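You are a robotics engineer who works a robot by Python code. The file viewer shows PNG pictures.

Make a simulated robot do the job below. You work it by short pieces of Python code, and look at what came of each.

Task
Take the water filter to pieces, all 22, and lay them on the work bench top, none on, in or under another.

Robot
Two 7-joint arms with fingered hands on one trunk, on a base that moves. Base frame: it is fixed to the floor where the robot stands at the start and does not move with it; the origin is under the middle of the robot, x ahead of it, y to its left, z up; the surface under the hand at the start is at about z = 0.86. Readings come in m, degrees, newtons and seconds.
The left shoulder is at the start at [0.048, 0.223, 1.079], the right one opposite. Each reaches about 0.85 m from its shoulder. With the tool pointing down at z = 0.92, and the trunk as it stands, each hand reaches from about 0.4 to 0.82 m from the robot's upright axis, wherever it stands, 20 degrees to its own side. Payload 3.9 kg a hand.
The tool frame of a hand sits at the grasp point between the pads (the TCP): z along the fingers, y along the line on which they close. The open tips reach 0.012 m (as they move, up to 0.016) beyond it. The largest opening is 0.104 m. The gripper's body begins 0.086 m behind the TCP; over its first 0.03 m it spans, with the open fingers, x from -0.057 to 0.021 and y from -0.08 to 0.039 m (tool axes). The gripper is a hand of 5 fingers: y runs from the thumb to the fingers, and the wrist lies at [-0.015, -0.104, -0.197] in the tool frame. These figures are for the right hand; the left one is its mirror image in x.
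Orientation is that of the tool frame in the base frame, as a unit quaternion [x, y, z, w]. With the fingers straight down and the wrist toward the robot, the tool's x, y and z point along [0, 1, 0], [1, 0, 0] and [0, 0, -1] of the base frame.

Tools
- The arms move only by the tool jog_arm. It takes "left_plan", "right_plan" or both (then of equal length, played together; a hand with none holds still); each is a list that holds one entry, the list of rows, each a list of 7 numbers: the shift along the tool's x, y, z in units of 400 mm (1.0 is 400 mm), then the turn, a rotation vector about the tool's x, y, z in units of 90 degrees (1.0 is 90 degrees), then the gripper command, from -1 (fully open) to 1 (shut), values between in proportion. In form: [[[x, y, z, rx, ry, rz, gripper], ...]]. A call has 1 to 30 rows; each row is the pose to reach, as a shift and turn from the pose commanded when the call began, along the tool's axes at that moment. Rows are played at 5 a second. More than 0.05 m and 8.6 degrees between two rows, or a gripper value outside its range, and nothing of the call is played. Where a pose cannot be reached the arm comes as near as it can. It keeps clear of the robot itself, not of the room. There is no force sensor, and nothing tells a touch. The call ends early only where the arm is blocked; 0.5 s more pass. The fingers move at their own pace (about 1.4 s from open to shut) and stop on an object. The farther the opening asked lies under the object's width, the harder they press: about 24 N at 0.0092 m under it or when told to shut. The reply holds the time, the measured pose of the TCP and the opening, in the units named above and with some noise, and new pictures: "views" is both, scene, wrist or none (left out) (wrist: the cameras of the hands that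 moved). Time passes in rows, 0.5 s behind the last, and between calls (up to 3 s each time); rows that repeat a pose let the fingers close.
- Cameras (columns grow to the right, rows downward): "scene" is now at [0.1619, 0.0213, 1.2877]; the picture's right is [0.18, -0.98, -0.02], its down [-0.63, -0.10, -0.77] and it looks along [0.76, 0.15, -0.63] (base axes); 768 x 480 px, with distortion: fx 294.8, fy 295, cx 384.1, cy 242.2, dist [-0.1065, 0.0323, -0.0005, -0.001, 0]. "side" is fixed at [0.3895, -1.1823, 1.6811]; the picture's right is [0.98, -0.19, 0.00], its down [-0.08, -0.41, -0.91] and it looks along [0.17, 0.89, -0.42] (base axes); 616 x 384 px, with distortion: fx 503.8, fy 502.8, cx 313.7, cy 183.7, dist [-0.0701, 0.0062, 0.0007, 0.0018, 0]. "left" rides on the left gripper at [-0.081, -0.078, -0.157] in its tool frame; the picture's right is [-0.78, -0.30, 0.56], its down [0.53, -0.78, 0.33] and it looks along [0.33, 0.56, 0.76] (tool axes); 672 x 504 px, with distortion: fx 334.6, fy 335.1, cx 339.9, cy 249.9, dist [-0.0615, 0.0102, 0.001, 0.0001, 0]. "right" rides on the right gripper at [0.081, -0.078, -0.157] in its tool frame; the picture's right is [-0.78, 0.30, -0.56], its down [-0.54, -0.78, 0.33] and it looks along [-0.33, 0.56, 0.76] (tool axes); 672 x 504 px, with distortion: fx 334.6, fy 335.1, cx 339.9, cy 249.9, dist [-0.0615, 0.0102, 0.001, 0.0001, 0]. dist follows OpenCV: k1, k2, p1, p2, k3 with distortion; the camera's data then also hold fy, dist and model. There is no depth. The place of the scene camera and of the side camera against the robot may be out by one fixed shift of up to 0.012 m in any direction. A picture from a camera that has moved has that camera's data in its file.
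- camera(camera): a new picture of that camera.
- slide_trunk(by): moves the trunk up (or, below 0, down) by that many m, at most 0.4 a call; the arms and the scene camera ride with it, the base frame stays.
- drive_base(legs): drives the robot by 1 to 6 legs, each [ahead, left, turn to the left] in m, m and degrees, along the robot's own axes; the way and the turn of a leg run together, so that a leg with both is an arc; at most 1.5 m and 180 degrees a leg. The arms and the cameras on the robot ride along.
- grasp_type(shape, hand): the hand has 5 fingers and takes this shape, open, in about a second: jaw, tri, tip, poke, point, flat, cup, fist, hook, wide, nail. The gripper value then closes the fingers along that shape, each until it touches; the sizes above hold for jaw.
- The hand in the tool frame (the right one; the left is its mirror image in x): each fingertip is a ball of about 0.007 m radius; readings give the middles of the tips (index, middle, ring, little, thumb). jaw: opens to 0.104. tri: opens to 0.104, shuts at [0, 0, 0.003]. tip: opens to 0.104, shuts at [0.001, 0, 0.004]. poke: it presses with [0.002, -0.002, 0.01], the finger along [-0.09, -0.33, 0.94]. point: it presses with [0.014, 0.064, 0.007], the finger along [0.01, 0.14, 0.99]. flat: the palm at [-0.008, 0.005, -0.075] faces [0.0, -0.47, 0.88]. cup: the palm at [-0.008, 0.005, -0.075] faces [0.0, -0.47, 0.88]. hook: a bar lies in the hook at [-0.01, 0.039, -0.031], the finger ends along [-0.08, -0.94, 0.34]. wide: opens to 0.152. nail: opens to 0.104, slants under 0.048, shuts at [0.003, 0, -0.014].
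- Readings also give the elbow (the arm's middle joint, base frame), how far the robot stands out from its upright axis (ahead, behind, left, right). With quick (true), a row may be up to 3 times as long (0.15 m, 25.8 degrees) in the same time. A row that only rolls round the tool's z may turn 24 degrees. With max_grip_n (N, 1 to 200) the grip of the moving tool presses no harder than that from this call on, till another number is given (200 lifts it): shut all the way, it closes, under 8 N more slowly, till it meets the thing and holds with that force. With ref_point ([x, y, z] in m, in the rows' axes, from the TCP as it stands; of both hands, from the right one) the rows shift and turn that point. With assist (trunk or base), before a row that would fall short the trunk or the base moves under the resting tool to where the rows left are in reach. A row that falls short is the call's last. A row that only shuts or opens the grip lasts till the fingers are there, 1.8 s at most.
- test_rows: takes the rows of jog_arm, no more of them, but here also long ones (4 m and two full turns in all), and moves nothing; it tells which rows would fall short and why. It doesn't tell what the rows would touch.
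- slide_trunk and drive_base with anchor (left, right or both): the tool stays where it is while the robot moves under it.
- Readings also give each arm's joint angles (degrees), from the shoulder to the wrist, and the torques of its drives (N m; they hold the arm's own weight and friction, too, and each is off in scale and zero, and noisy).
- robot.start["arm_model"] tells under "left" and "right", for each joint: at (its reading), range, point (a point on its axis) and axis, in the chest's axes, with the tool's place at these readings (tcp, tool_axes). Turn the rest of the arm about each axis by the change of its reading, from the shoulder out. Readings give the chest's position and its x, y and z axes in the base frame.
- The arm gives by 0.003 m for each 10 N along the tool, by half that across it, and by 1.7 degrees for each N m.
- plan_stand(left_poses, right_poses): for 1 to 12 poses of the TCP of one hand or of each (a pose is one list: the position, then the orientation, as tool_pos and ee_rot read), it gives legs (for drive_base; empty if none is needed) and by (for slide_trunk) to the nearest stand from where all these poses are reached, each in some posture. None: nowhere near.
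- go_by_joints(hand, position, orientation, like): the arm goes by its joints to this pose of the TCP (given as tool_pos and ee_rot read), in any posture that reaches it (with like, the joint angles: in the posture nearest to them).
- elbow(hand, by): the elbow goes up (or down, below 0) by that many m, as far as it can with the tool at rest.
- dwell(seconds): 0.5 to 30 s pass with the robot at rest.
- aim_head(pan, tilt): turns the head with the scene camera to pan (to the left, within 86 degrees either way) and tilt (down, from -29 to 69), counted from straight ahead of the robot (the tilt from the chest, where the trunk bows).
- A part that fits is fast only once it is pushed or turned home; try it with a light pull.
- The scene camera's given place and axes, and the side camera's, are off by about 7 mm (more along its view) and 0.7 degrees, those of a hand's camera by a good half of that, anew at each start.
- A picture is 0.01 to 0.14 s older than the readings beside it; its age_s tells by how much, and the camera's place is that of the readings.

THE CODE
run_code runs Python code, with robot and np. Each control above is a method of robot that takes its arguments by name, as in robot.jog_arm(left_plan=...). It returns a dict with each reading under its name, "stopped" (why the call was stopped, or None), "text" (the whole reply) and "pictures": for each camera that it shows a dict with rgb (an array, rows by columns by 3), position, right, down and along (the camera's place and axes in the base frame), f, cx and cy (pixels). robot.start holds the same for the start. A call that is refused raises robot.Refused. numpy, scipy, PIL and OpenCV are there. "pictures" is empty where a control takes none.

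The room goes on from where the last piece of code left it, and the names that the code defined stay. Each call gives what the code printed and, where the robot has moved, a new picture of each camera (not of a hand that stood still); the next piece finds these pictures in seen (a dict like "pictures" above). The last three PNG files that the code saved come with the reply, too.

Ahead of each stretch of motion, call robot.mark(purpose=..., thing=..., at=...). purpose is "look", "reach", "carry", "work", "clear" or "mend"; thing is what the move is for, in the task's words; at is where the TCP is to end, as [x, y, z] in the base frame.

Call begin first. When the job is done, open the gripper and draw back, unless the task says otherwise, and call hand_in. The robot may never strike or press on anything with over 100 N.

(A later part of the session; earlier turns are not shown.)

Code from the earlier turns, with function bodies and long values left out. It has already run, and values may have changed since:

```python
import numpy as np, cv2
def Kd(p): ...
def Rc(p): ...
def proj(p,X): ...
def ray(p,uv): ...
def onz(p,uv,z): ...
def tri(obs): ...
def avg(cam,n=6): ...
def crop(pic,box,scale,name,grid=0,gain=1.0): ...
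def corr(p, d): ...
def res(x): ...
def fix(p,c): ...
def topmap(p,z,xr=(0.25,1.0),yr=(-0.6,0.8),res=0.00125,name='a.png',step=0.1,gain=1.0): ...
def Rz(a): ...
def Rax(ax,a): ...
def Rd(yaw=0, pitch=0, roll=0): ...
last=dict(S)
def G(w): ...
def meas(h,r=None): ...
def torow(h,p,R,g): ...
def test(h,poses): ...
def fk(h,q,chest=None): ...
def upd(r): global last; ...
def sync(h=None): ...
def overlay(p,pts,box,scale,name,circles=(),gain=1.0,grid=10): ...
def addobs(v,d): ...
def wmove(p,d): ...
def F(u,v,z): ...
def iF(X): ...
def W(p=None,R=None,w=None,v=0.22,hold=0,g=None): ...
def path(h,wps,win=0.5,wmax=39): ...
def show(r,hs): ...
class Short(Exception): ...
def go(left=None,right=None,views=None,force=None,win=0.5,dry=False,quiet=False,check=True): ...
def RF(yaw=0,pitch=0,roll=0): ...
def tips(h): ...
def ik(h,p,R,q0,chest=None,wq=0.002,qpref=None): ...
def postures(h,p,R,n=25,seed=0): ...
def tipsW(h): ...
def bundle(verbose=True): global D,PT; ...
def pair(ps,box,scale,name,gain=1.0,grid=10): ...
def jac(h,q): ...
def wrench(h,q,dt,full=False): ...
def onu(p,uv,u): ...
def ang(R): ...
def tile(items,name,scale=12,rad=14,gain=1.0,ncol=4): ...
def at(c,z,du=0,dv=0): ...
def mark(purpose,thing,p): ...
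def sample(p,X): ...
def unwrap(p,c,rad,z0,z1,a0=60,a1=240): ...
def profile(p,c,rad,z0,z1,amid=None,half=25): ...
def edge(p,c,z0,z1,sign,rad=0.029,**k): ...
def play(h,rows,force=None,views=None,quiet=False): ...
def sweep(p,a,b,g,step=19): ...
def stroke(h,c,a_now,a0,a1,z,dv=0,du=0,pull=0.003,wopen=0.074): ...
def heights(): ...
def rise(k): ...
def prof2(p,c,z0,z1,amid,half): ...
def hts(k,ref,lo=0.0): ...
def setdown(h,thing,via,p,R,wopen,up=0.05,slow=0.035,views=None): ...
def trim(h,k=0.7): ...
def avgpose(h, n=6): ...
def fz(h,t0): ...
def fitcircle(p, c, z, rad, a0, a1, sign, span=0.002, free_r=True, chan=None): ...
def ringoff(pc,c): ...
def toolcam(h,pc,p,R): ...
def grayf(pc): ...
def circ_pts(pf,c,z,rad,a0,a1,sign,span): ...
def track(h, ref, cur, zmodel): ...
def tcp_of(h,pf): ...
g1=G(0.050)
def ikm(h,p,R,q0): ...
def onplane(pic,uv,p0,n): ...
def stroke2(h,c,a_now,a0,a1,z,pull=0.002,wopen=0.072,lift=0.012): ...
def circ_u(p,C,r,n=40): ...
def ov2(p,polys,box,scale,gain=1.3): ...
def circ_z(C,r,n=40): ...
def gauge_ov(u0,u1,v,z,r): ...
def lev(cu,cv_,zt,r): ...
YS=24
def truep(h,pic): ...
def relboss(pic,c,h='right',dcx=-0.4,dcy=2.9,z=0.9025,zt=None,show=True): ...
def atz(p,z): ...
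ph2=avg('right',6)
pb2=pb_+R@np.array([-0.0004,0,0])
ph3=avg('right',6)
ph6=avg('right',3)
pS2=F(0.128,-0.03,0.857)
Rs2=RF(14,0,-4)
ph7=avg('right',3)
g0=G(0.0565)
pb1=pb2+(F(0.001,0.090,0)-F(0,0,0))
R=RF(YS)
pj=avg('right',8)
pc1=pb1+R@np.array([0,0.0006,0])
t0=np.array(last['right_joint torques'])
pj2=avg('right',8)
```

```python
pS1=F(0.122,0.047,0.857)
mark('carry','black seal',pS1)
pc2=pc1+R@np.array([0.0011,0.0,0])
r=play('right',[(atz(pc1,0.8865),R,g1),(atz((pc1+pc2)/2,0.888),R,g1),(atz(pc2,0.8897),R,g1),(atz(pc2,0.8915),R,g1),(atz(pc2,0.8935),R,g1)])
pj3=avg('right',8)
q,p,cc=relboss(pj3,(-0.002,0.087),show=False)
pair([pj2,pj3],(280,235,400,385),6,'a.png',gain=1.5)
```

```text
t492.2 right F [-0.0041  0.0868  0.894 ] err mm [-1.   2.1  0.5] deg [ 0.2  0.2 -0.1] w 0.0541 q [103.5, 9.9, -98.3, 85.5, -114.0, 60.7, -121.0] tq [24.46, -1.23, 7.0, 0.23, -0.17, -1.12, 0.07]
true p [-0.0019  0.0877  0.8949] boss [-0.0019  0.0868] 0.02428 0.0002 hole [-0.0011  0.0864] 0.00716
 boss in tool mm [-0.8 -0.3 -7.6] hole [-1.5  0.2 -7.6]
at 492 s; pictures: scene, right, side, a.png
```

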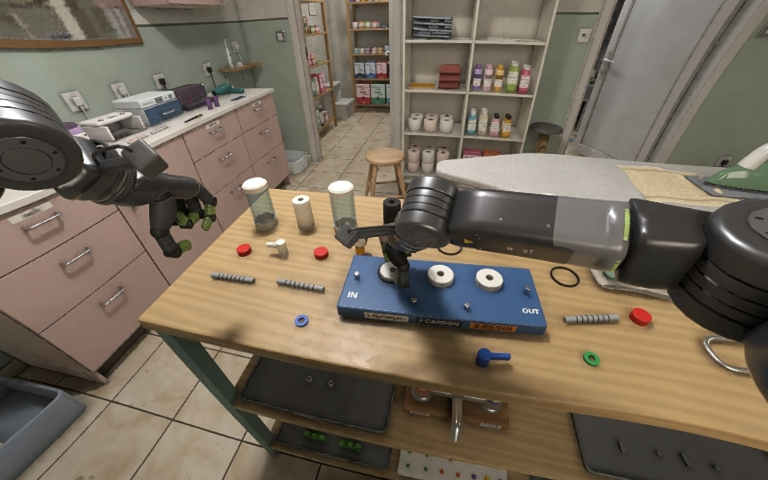

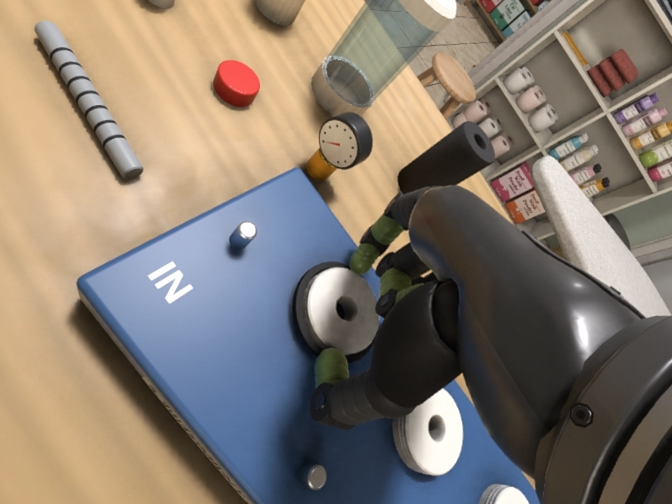

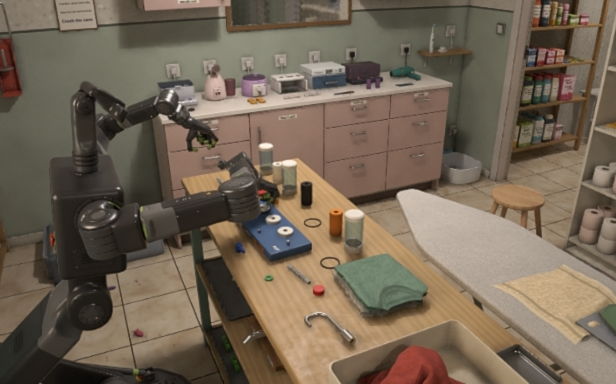

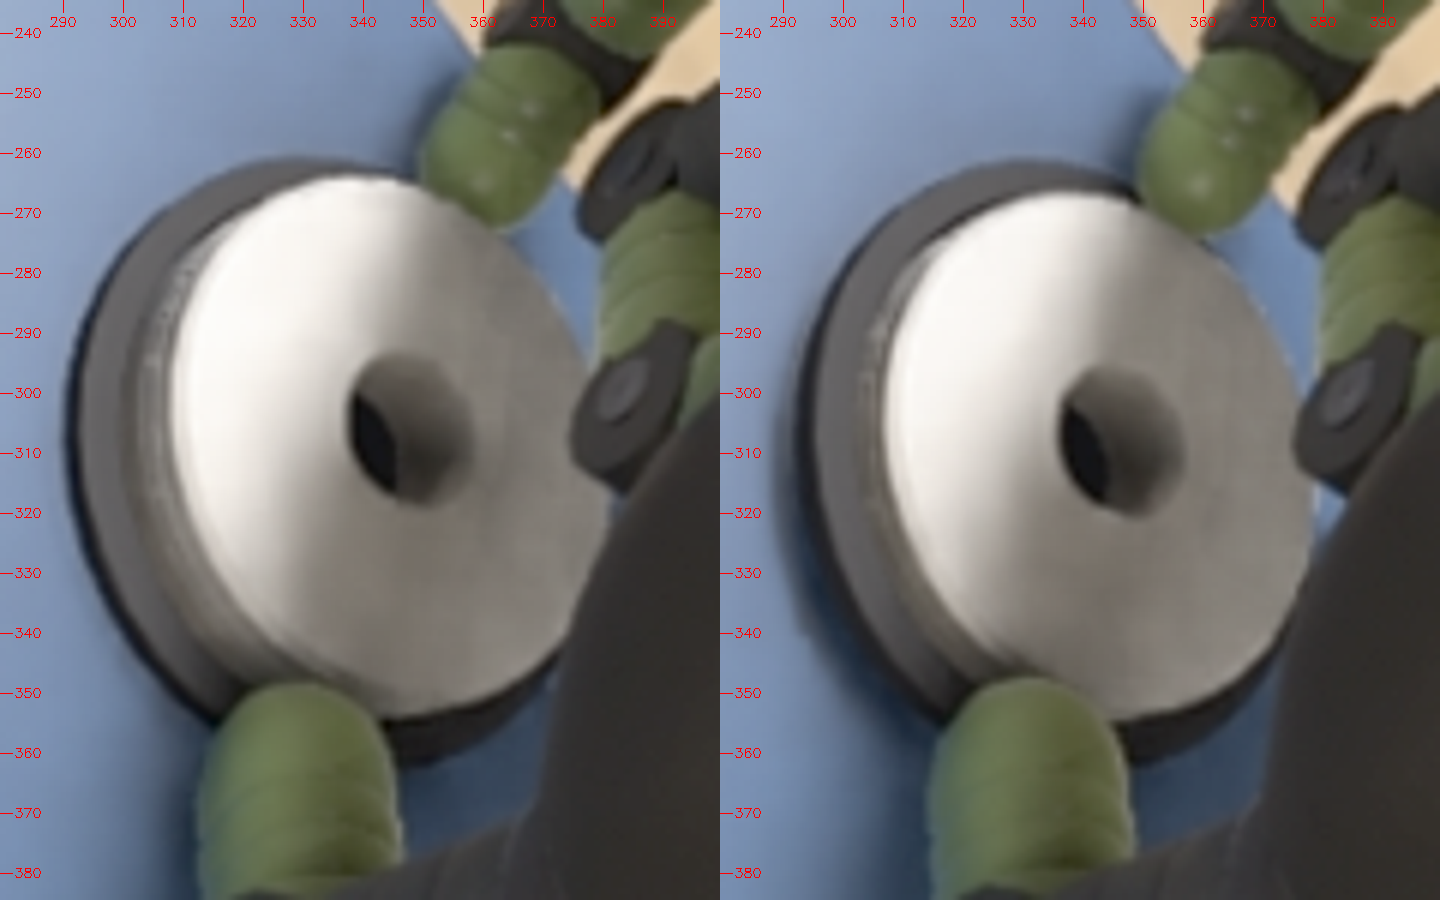

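```python
pc3=pc2+R@np.array([-0.0018,0.0,0])
r=play('right',[(atz(pc3,0.8935),R,g1),(atz(pc3,0.8942),R,g1),(atz(pc3,0.8955),R,g1),(atz(pc3,0.897),R,g1)])
pj4=avg('right',8)
q,p,cc=relboss(pj4,(-0.002,0.087),show=False)
pair([pj3,pj4],(280,235,400,385),6,'a.png',gain=1.5)
```

```text
t493.6 right F [-0.0045  0.0849  0.8983] err mm [-2.1  1.9  1.3] deg [ 0.3  0.1 -0.1] w 0.0438 q [103.8, 10.3, -98.1, 85.5, -113.5, 60.8, -121.6] tq [24.19, -0.3, 6.57, -0.53, -0.53, -0.53, -0.02]
true p [-0.003   0.0862  0.8982] boss [-0.0043  0.0869] 0.0243 0.00016 hole [-0.0036  0.0868] 0.00715
 boss in tool mm [ 1.2 -0.8 -4.3] hole [ 0.8 -0.2 -4.3]
at 494 s; pictures: scene, right, side, a.png
```

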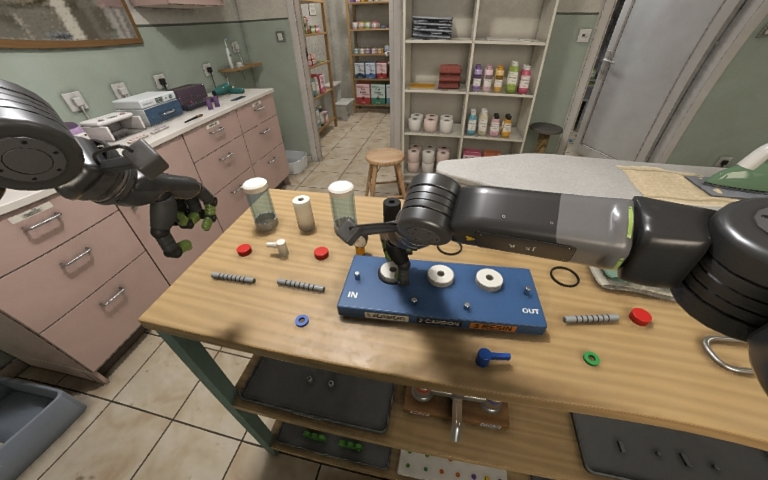

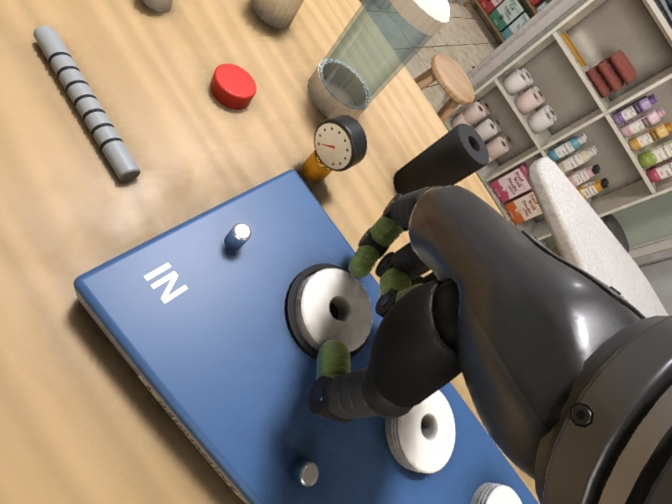

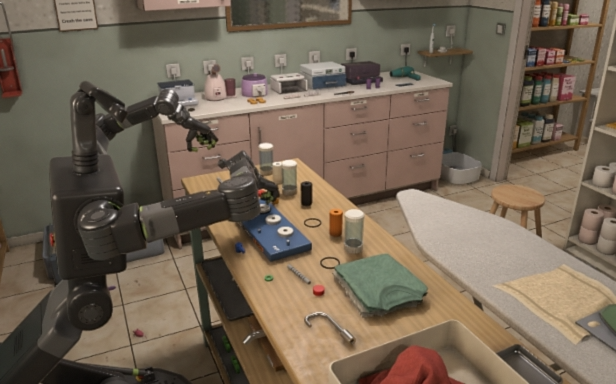

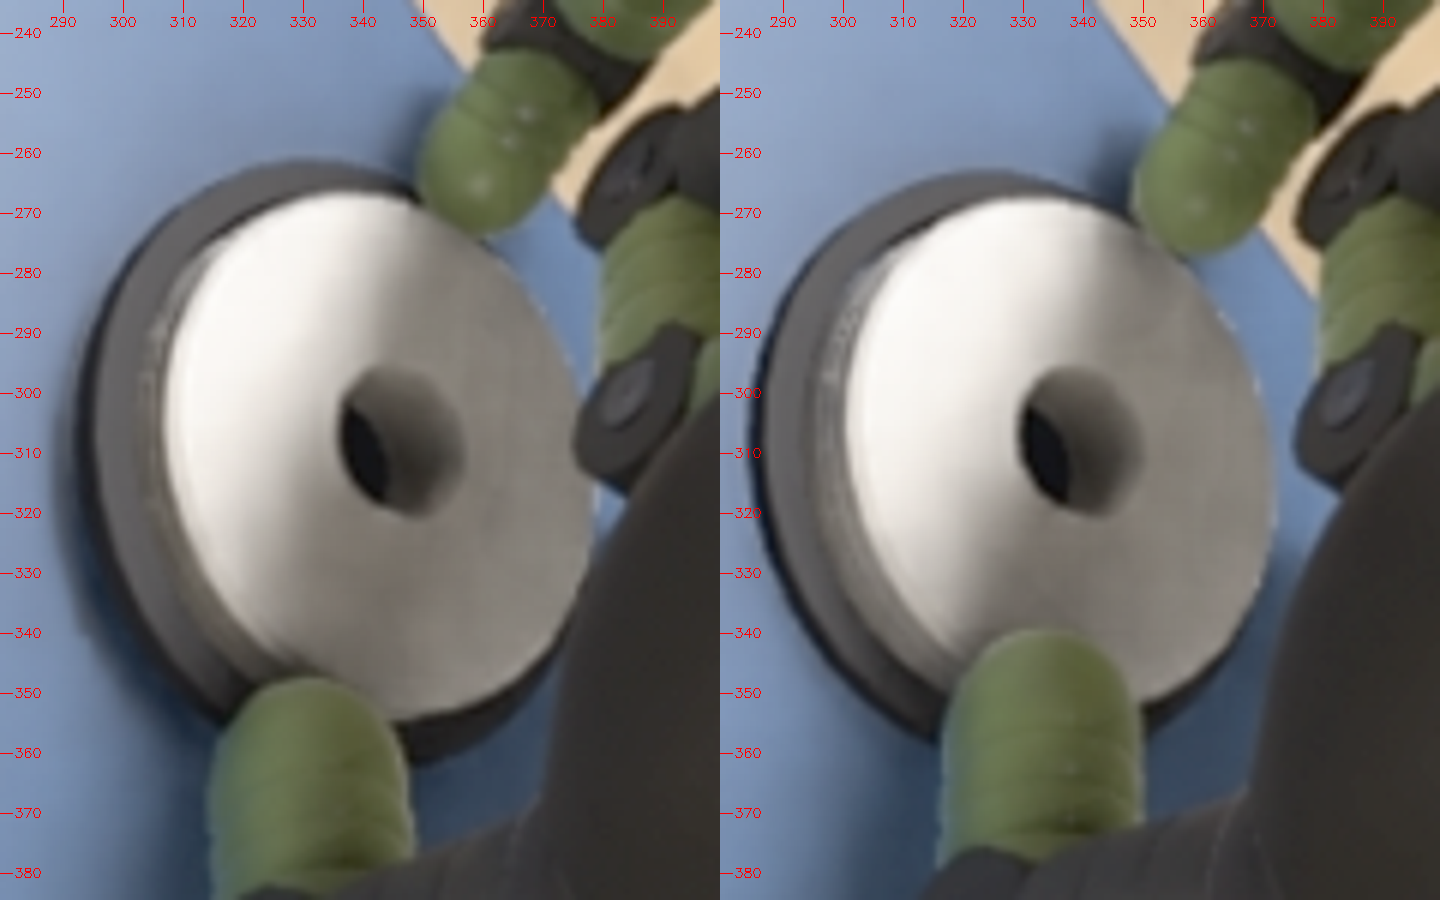

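```python
mark('mend','black seal',atz(pc1,0.888))
pd1=pc1+R@np.array([0.0005,-0.0005,0])
r=play('right',[(atz(pd1,0.897),R,g0),(atz(pd1,0.897),R,g0),(atz(pd1,0.896),R,g0),(atz(pd1,0.893),R,g0)]+[(atz(pd1,z),R,g0) for z in (0.890,0.887,0.8847)])
print(fz('right',t0),last['right_fingertips'])
pk1=avg('right',10)
q,p,cc=relboss(pk1,(-0.003,0.087),show=False)
pair([ph2,pk1],(280,235,400,385),6,'a.png',gain=1.5)
```

```text
t495.2 right F [-0.0037  0.0863  0.891 ] err mm [-0.4  2.4  6.3] deg [ 0.3  0.1 -0.1] w 0.0564 q [103.1, 10.1, -98.5, 85.4, -114.4, 60.3, -121.1] tq [17.96, -0.34, 3.26, -0.27, -0.28, -0.16, -0.1]
[  3.4   2.7 -10.7] [[-0.001, 0.0354, -0.0075], [-0.0094, -0.0041, -0.0473], [-0.0252, -0.0065, -0.0558], [-0.0358, -0.0077, -0.0626], [-0.0001, -0.0355, -0.0089]]
true p [-0.0019  0.0855  0.8913] boss [-0.0024  0.0855] 0.02422 0.00021 hole [-0.0016  0.0851] 0.00718
 boss in tool mm [  0.3  -0.4 -11.2] hole [ -0.4   0.1 -11.2]
at 495 s; pictures: scene, right, side, a.png
```

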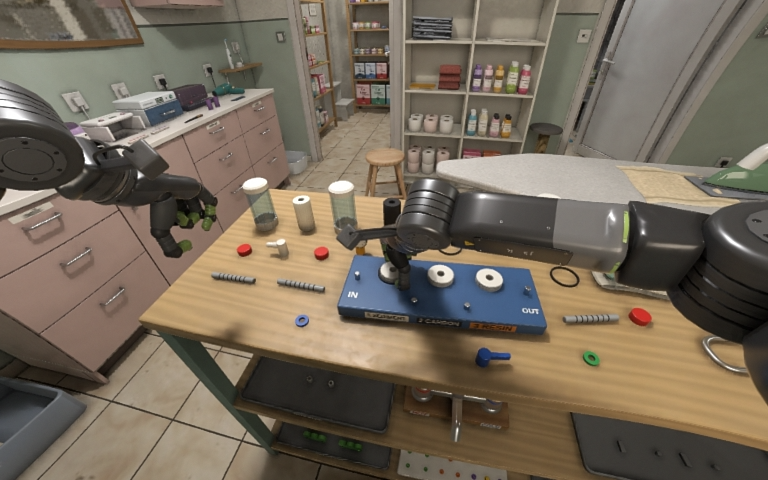

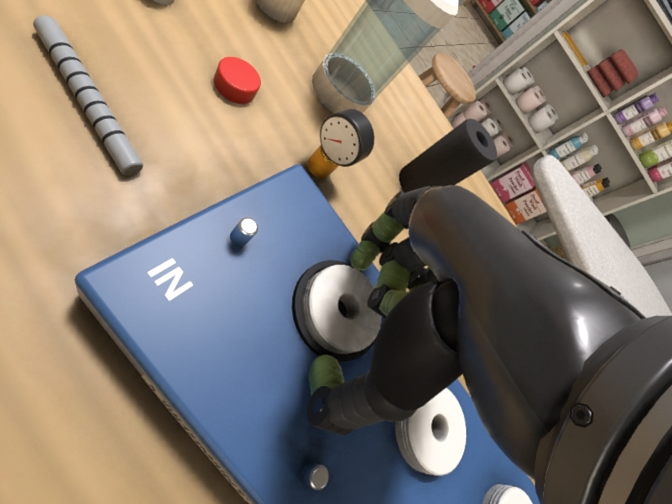

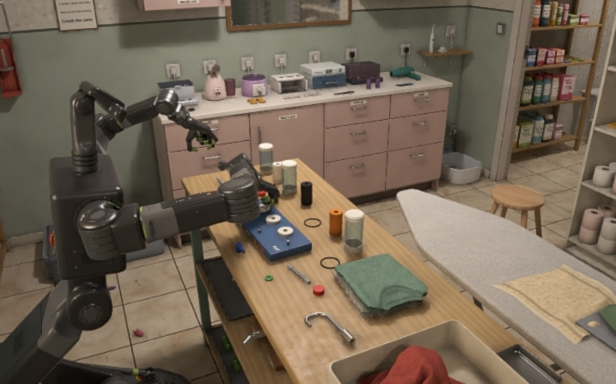

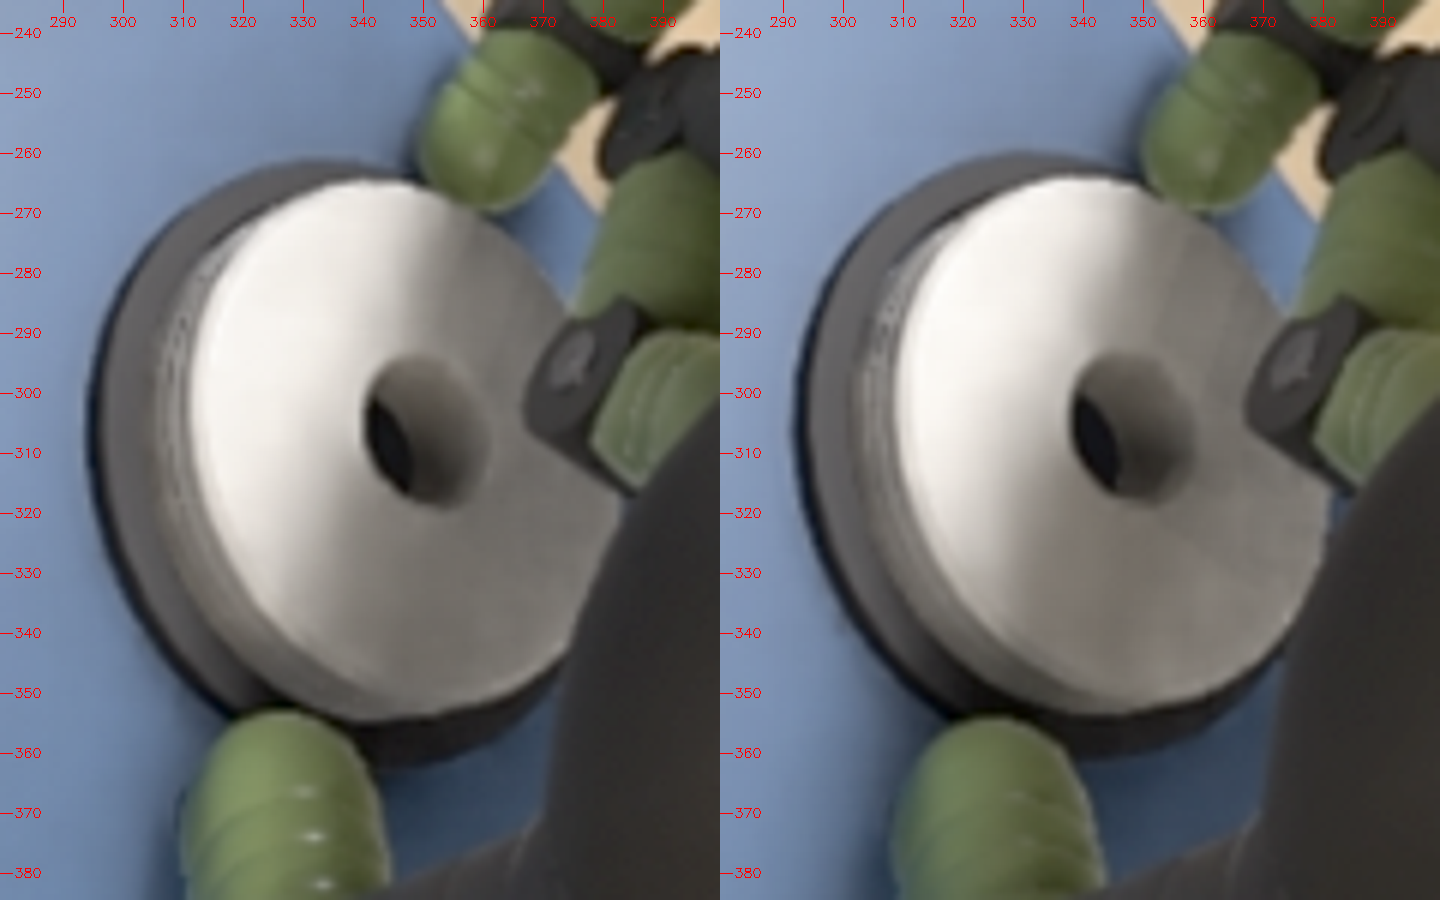

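```python
r=play('right',[(atz(pd1,0.8847),R,g1)]*4,force=14)
print(fz('right',t0),last['right_fingertips'])
pk2=avg('right',10)
q,p,cc=relboss(pk2,(-0.003,0.087),show=False)
pair([ph3,pk2],(280,235,400,385),6,'a.png',gain=1.5)
```

```text
t496.2 right F [-0.0039  0.0852  0.8892] err mm [-0.6  1.3  4.5] deg [ 0.5 -0.1 -0.1] w 0.0548 q [103.0, 10.1, -98.6, 85.4, -114.7, 60.1, -120.9] tq [19.33, 0.27, 3.86, 0.51, -0.11, 0.01, -0.01]
[-0.3 -0.3 -6.8] [[-0.0007, 0.0332, -0.0093], [-0.0091, -0.0031, -0.0523], [-0.0253, -0.0053, -0.0601], [-0.0359, -0.0069, -0.0648], [-0.0002, -0.0328, -0.0099]]
true p [-0.0007  0.0856  0.8903] boss [-0.002   0.0856] 0.02418 0.00022 hole [-0.0013  0.0852] 0.00717
 boss in tool mm [  0.6  -1.2 -12.2] hole [ -0.1  -0.7 -12.2]
at 496 s; pictures: scene, side, a.png
```

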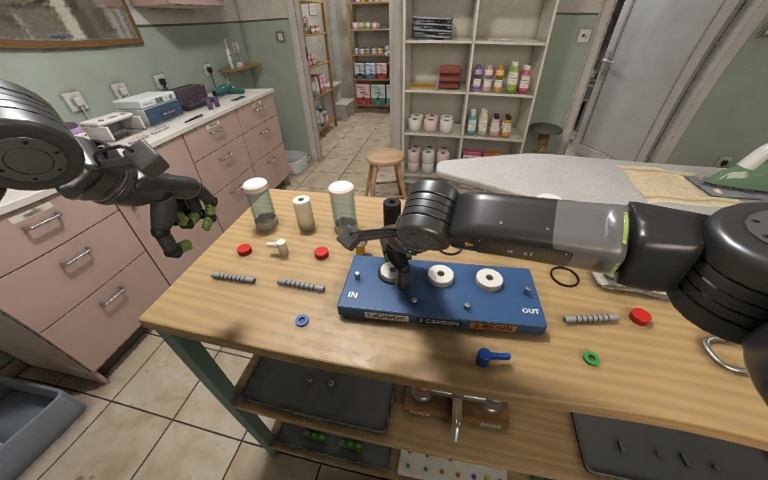

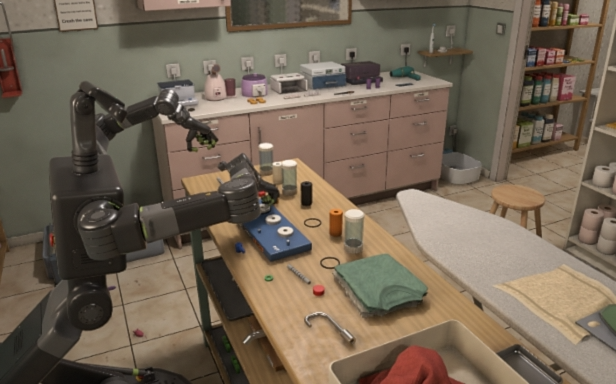

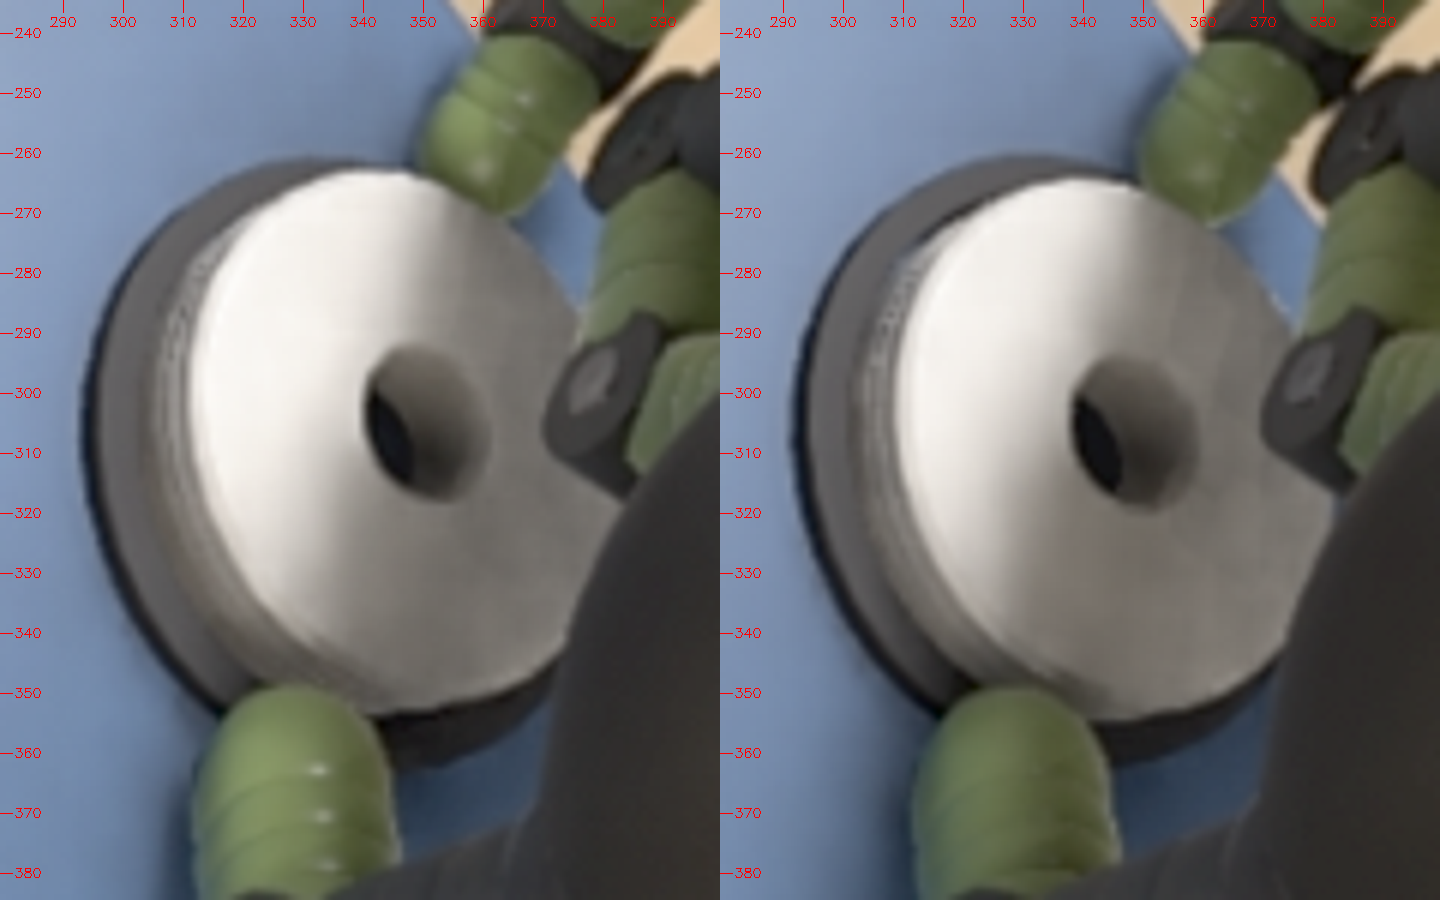

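```python
mark('carry','black seal',pS1)
pd2=pd1+R@np.array([-0.0004,-0.0003,0])
r=play('right',[(atz(pd1,0.8852),R,g1),(atz(pd1,0.8862),R,g1),(atz(pd2,0.8875),R,g1),(atz(pd2,0.889),R,g1),(atz(pd2,0.8905),R,g1)])
print(fz('right',t0),last['right_fingertips'])
pk3=avg('right',12)
q,p,cc=relboss(pk3,(-0.003,0.087),show=False)
pair([pk2,pk3],(280,235,400,385),6,'a.png',gain=1.5)
```

```text
t497.7 right F [-0.0039  0.0855  0.8923] err mm [-0.5  2.1  1.8] deg [ 0.1  0.2 -0.2] w 0.0545 q [103.3, 10.3, -98.4, 85.8, -114.2, 60.6, -121.1] tq [24.5, -0.15, 6.54, -0.02, -0.47, -0.58, 0.03]
[-0.4  0.1  2. ] [[0.0001, 0.032, -0.0092], [-0.0091, -0.0027, -0.0529], [-0.0258, -0.0062, -0.0605], [-0.0373, -0.007, -0.067], [0.0005, -0.032, -0.0094]]
true p [-0.0032  0.0854  0.8921] boss [-0.0035  0.086 ] 0.02436 0.00011 hole [-0.003   0.0858] 0.00717
 boss in tool mm [  0.7  -0.  -10.4] hole [  0.3   0.3 -10.4]
at 498 s; pictures: scene, side, a.png
```

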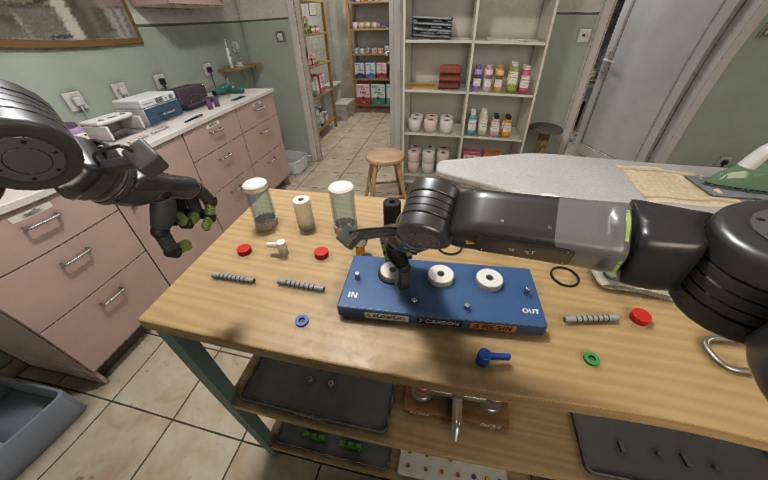

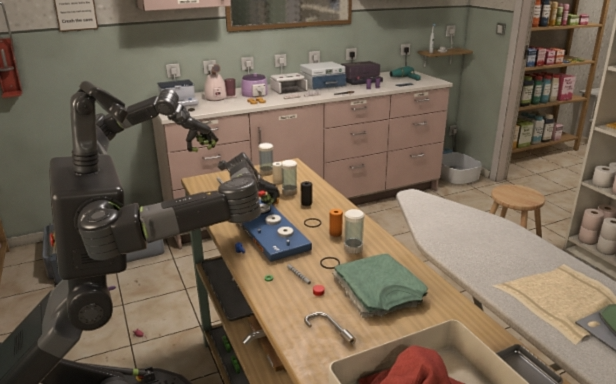

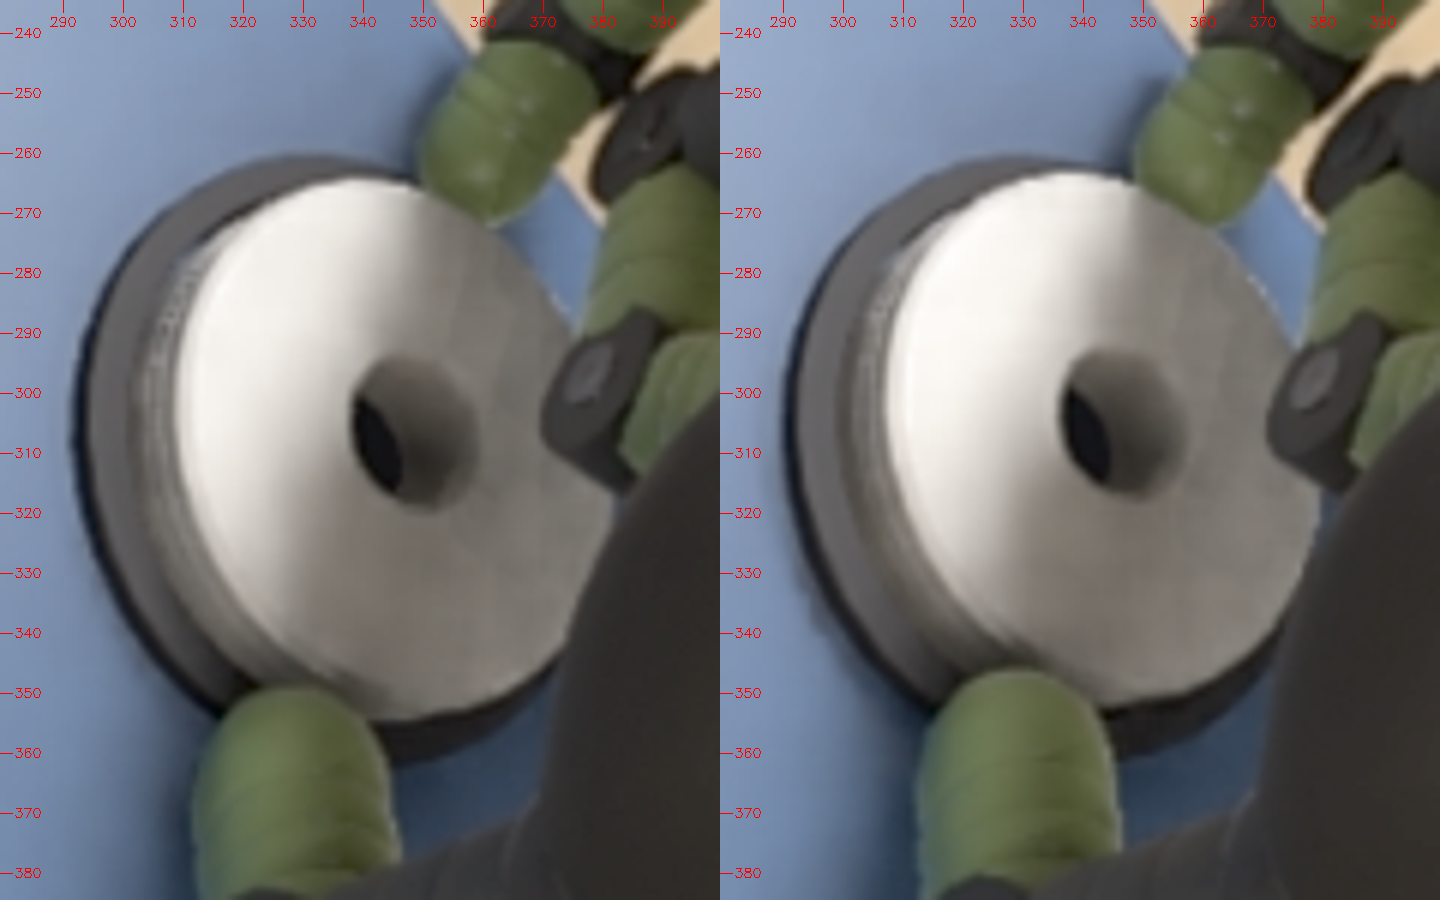

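```python
pd3=pd2+R@np.array([0.0001,0.0001,0])
r=play('right',[(atz(pd3,0.8912),R,g1),(atz(pd3,0.8923),R,g1),(atz(pd3,0.8935),R,g1)])
print(fz('right',t0),last['right_fingertips'])
pk4=avg('right',12)
q,p,cc=relboss(pk4,(-0.003,0.087),show=False)
pair([pk3,pk4],(280,235,400,385),6,'a.png',gain=1.5)
```

```text
t498.8 right F [-0.0044  0.0866  0.896 ] err mm [-1.   3.1  2.5] deg [ 0.2  0.3 -0.2] w 0.0541 q [103.6, 10.1, -98.2, 85.5, -113.8, 60.7, -121.3] tq [24.22, 0.18, 6.55, 0.33, -0.52, -0.71, 0.08]
[-1.2 -0.5  2.1] [[0.0001, 0.032, -0.0092], [-0.0088, -0.0027, -0.058], [-0.0245, -0.0043, -0.0644], [-0.0364, -0.0049, -0.0701], [0.0005, -0.032, -0.0094]]
true p [-0.0021  0.0865  0.8965] boss [-0.0023  0.086 ] 0.02449 0.0001 hole [-0.0016  0.0858] 0.00727
 boss in tool mm [-0.3 -0.4 -6. ] hole [-0.8  0.1 -6. ]
at 499 s; pictures: scene, right, side, a.png
```

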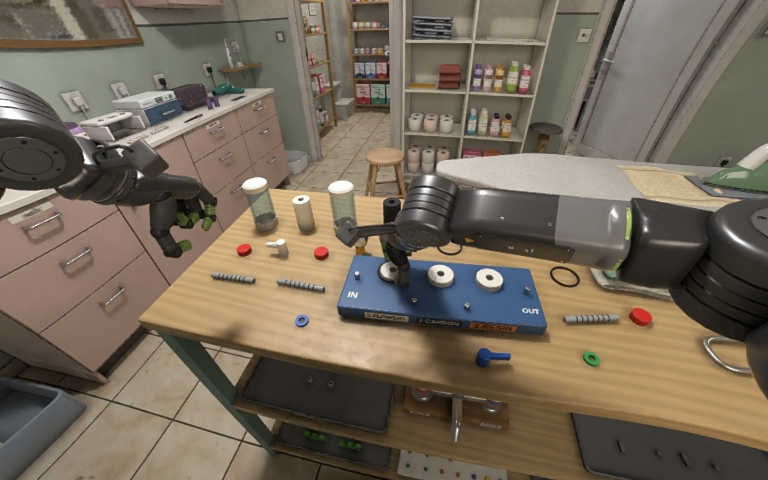

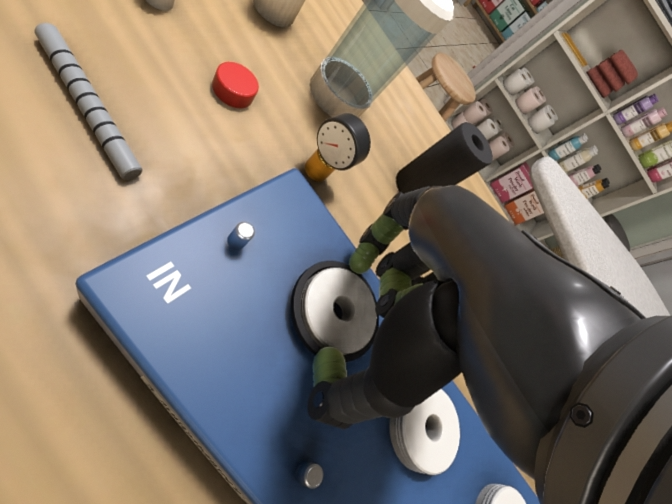

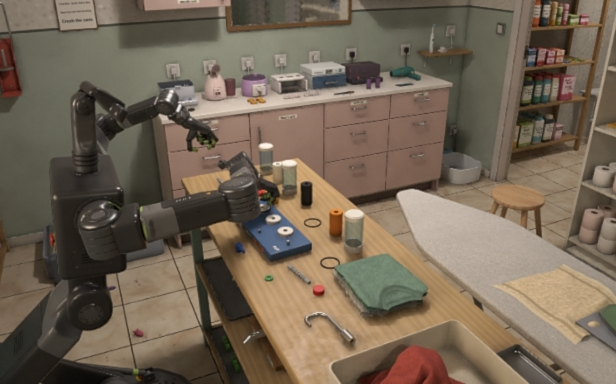

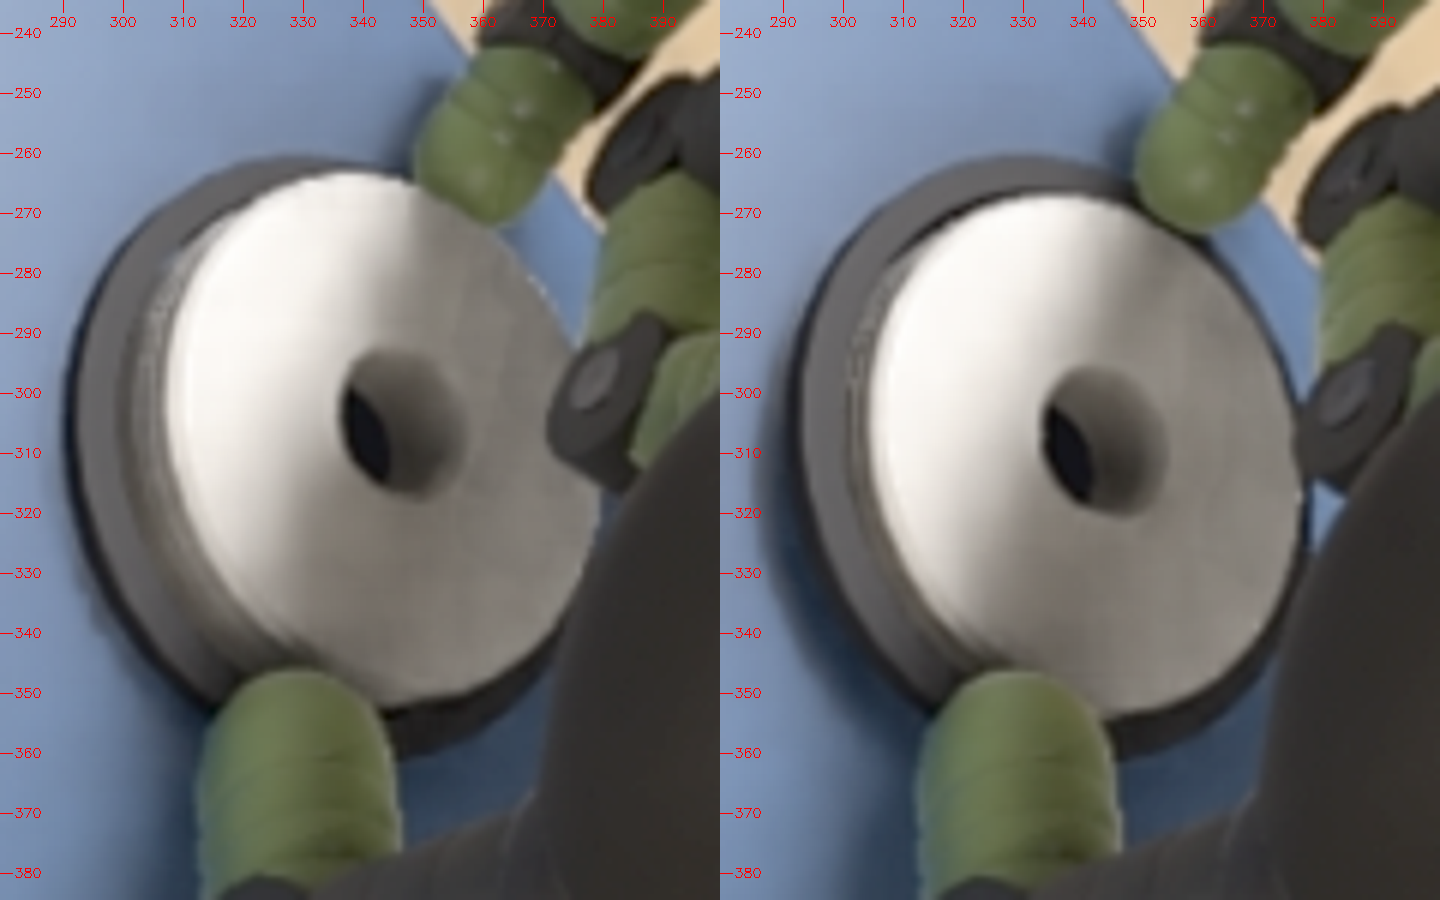

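```python
pd4=pd3+R@np.array([-0.0007,0.0,0])
r=play('right',[(atz(pd4,0.8942),R,g1),(atz(pd4,0.8957),R,g1),(atz(pd4,0.8975),R,g1)])
pk5=avg('right',10)
q,p,cc=relboss(pk5,(-0.003,0.087),show=False)
pair([pk4,pk5],(280,235,400,385),6,'a.png',gain=1.5)
```

```text
t499.7 right F [-0.0043  0.0858  0.9005] err mm [-1.2  2.9  3. ] deg [ 0.2  0.3 -0.2] w 0.0541 q [104.0, 10.4, -97.9, 85.6, -113.3, 61.0, -121.7] tq [24.24, 0.51, 6.17, 0.01, -0.54, -0.45, -0.02]
true p [-0.0027  0.0849  0.9017] boss [-0.0024  0.0855] 0.02458 0.00011 hole [-0.0018  0.0854] 0.00732
 boss in tool mm [ 0.4  0.5 -0.8] hole [ 0.1  1.  -0.8]
at 500 s; pictures: scene, right, side, a.png
```

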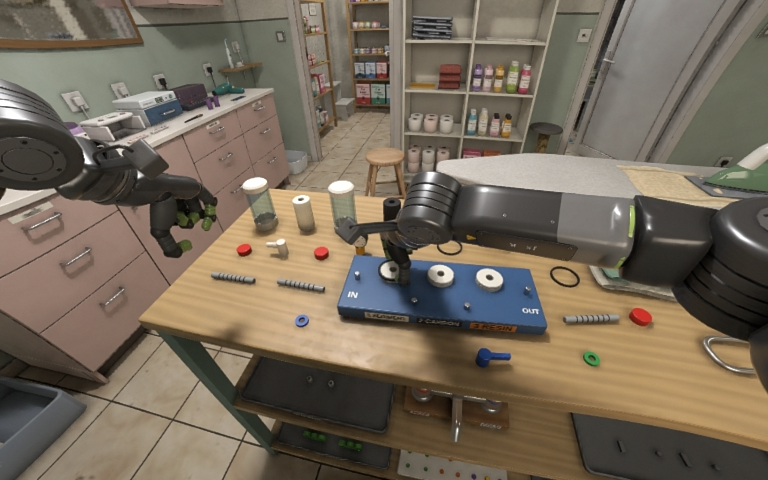

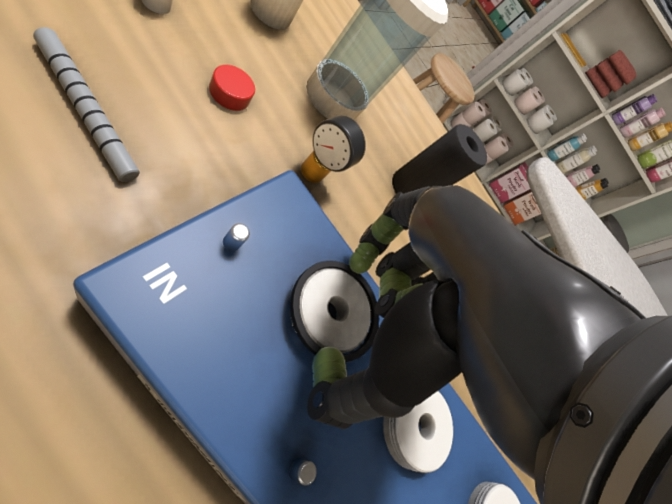

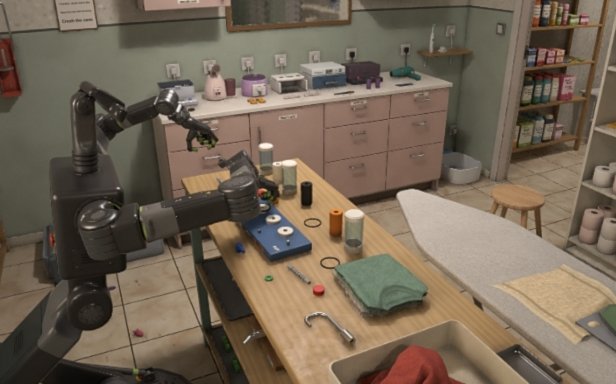

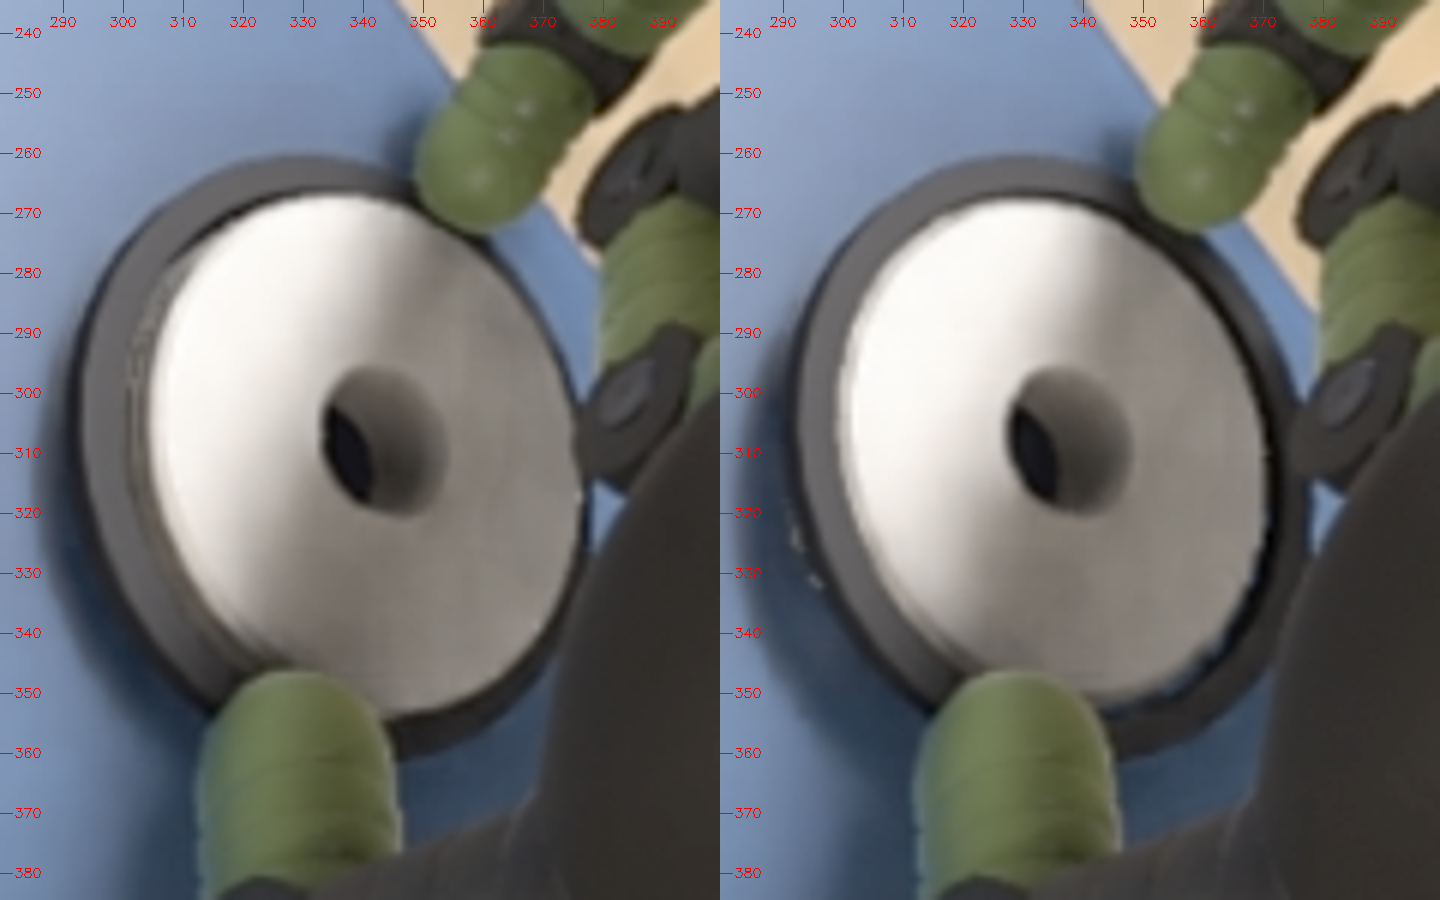

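```python
pd5=pd4+R@np.array([0.0,0.0003,0])
r=play('right',[(atz(pd5,z),R,g1) for z in (0.8995,0.902,0.906,0.911,0.917)])
pk6=avg('right',3)
pair([pk5,pk6],(280,235,400,385),6,'a.png',gain=1.5)
```

```text
t501.0 right F [-0.003   0.0854  0.919 ] err mm [-0.1  2.4  2. ] deg [ 0.1  0.2 -0.2] w 0.0542 q [105.7, 10.4, -96.7, 85.3, -111.2, 62.3, -123.0] tq [23.62, 0.02, 6.17, 0.07, -0.49, -0.53, 0.03]
at 501 s; pictures: scene, right, side, a.png
```

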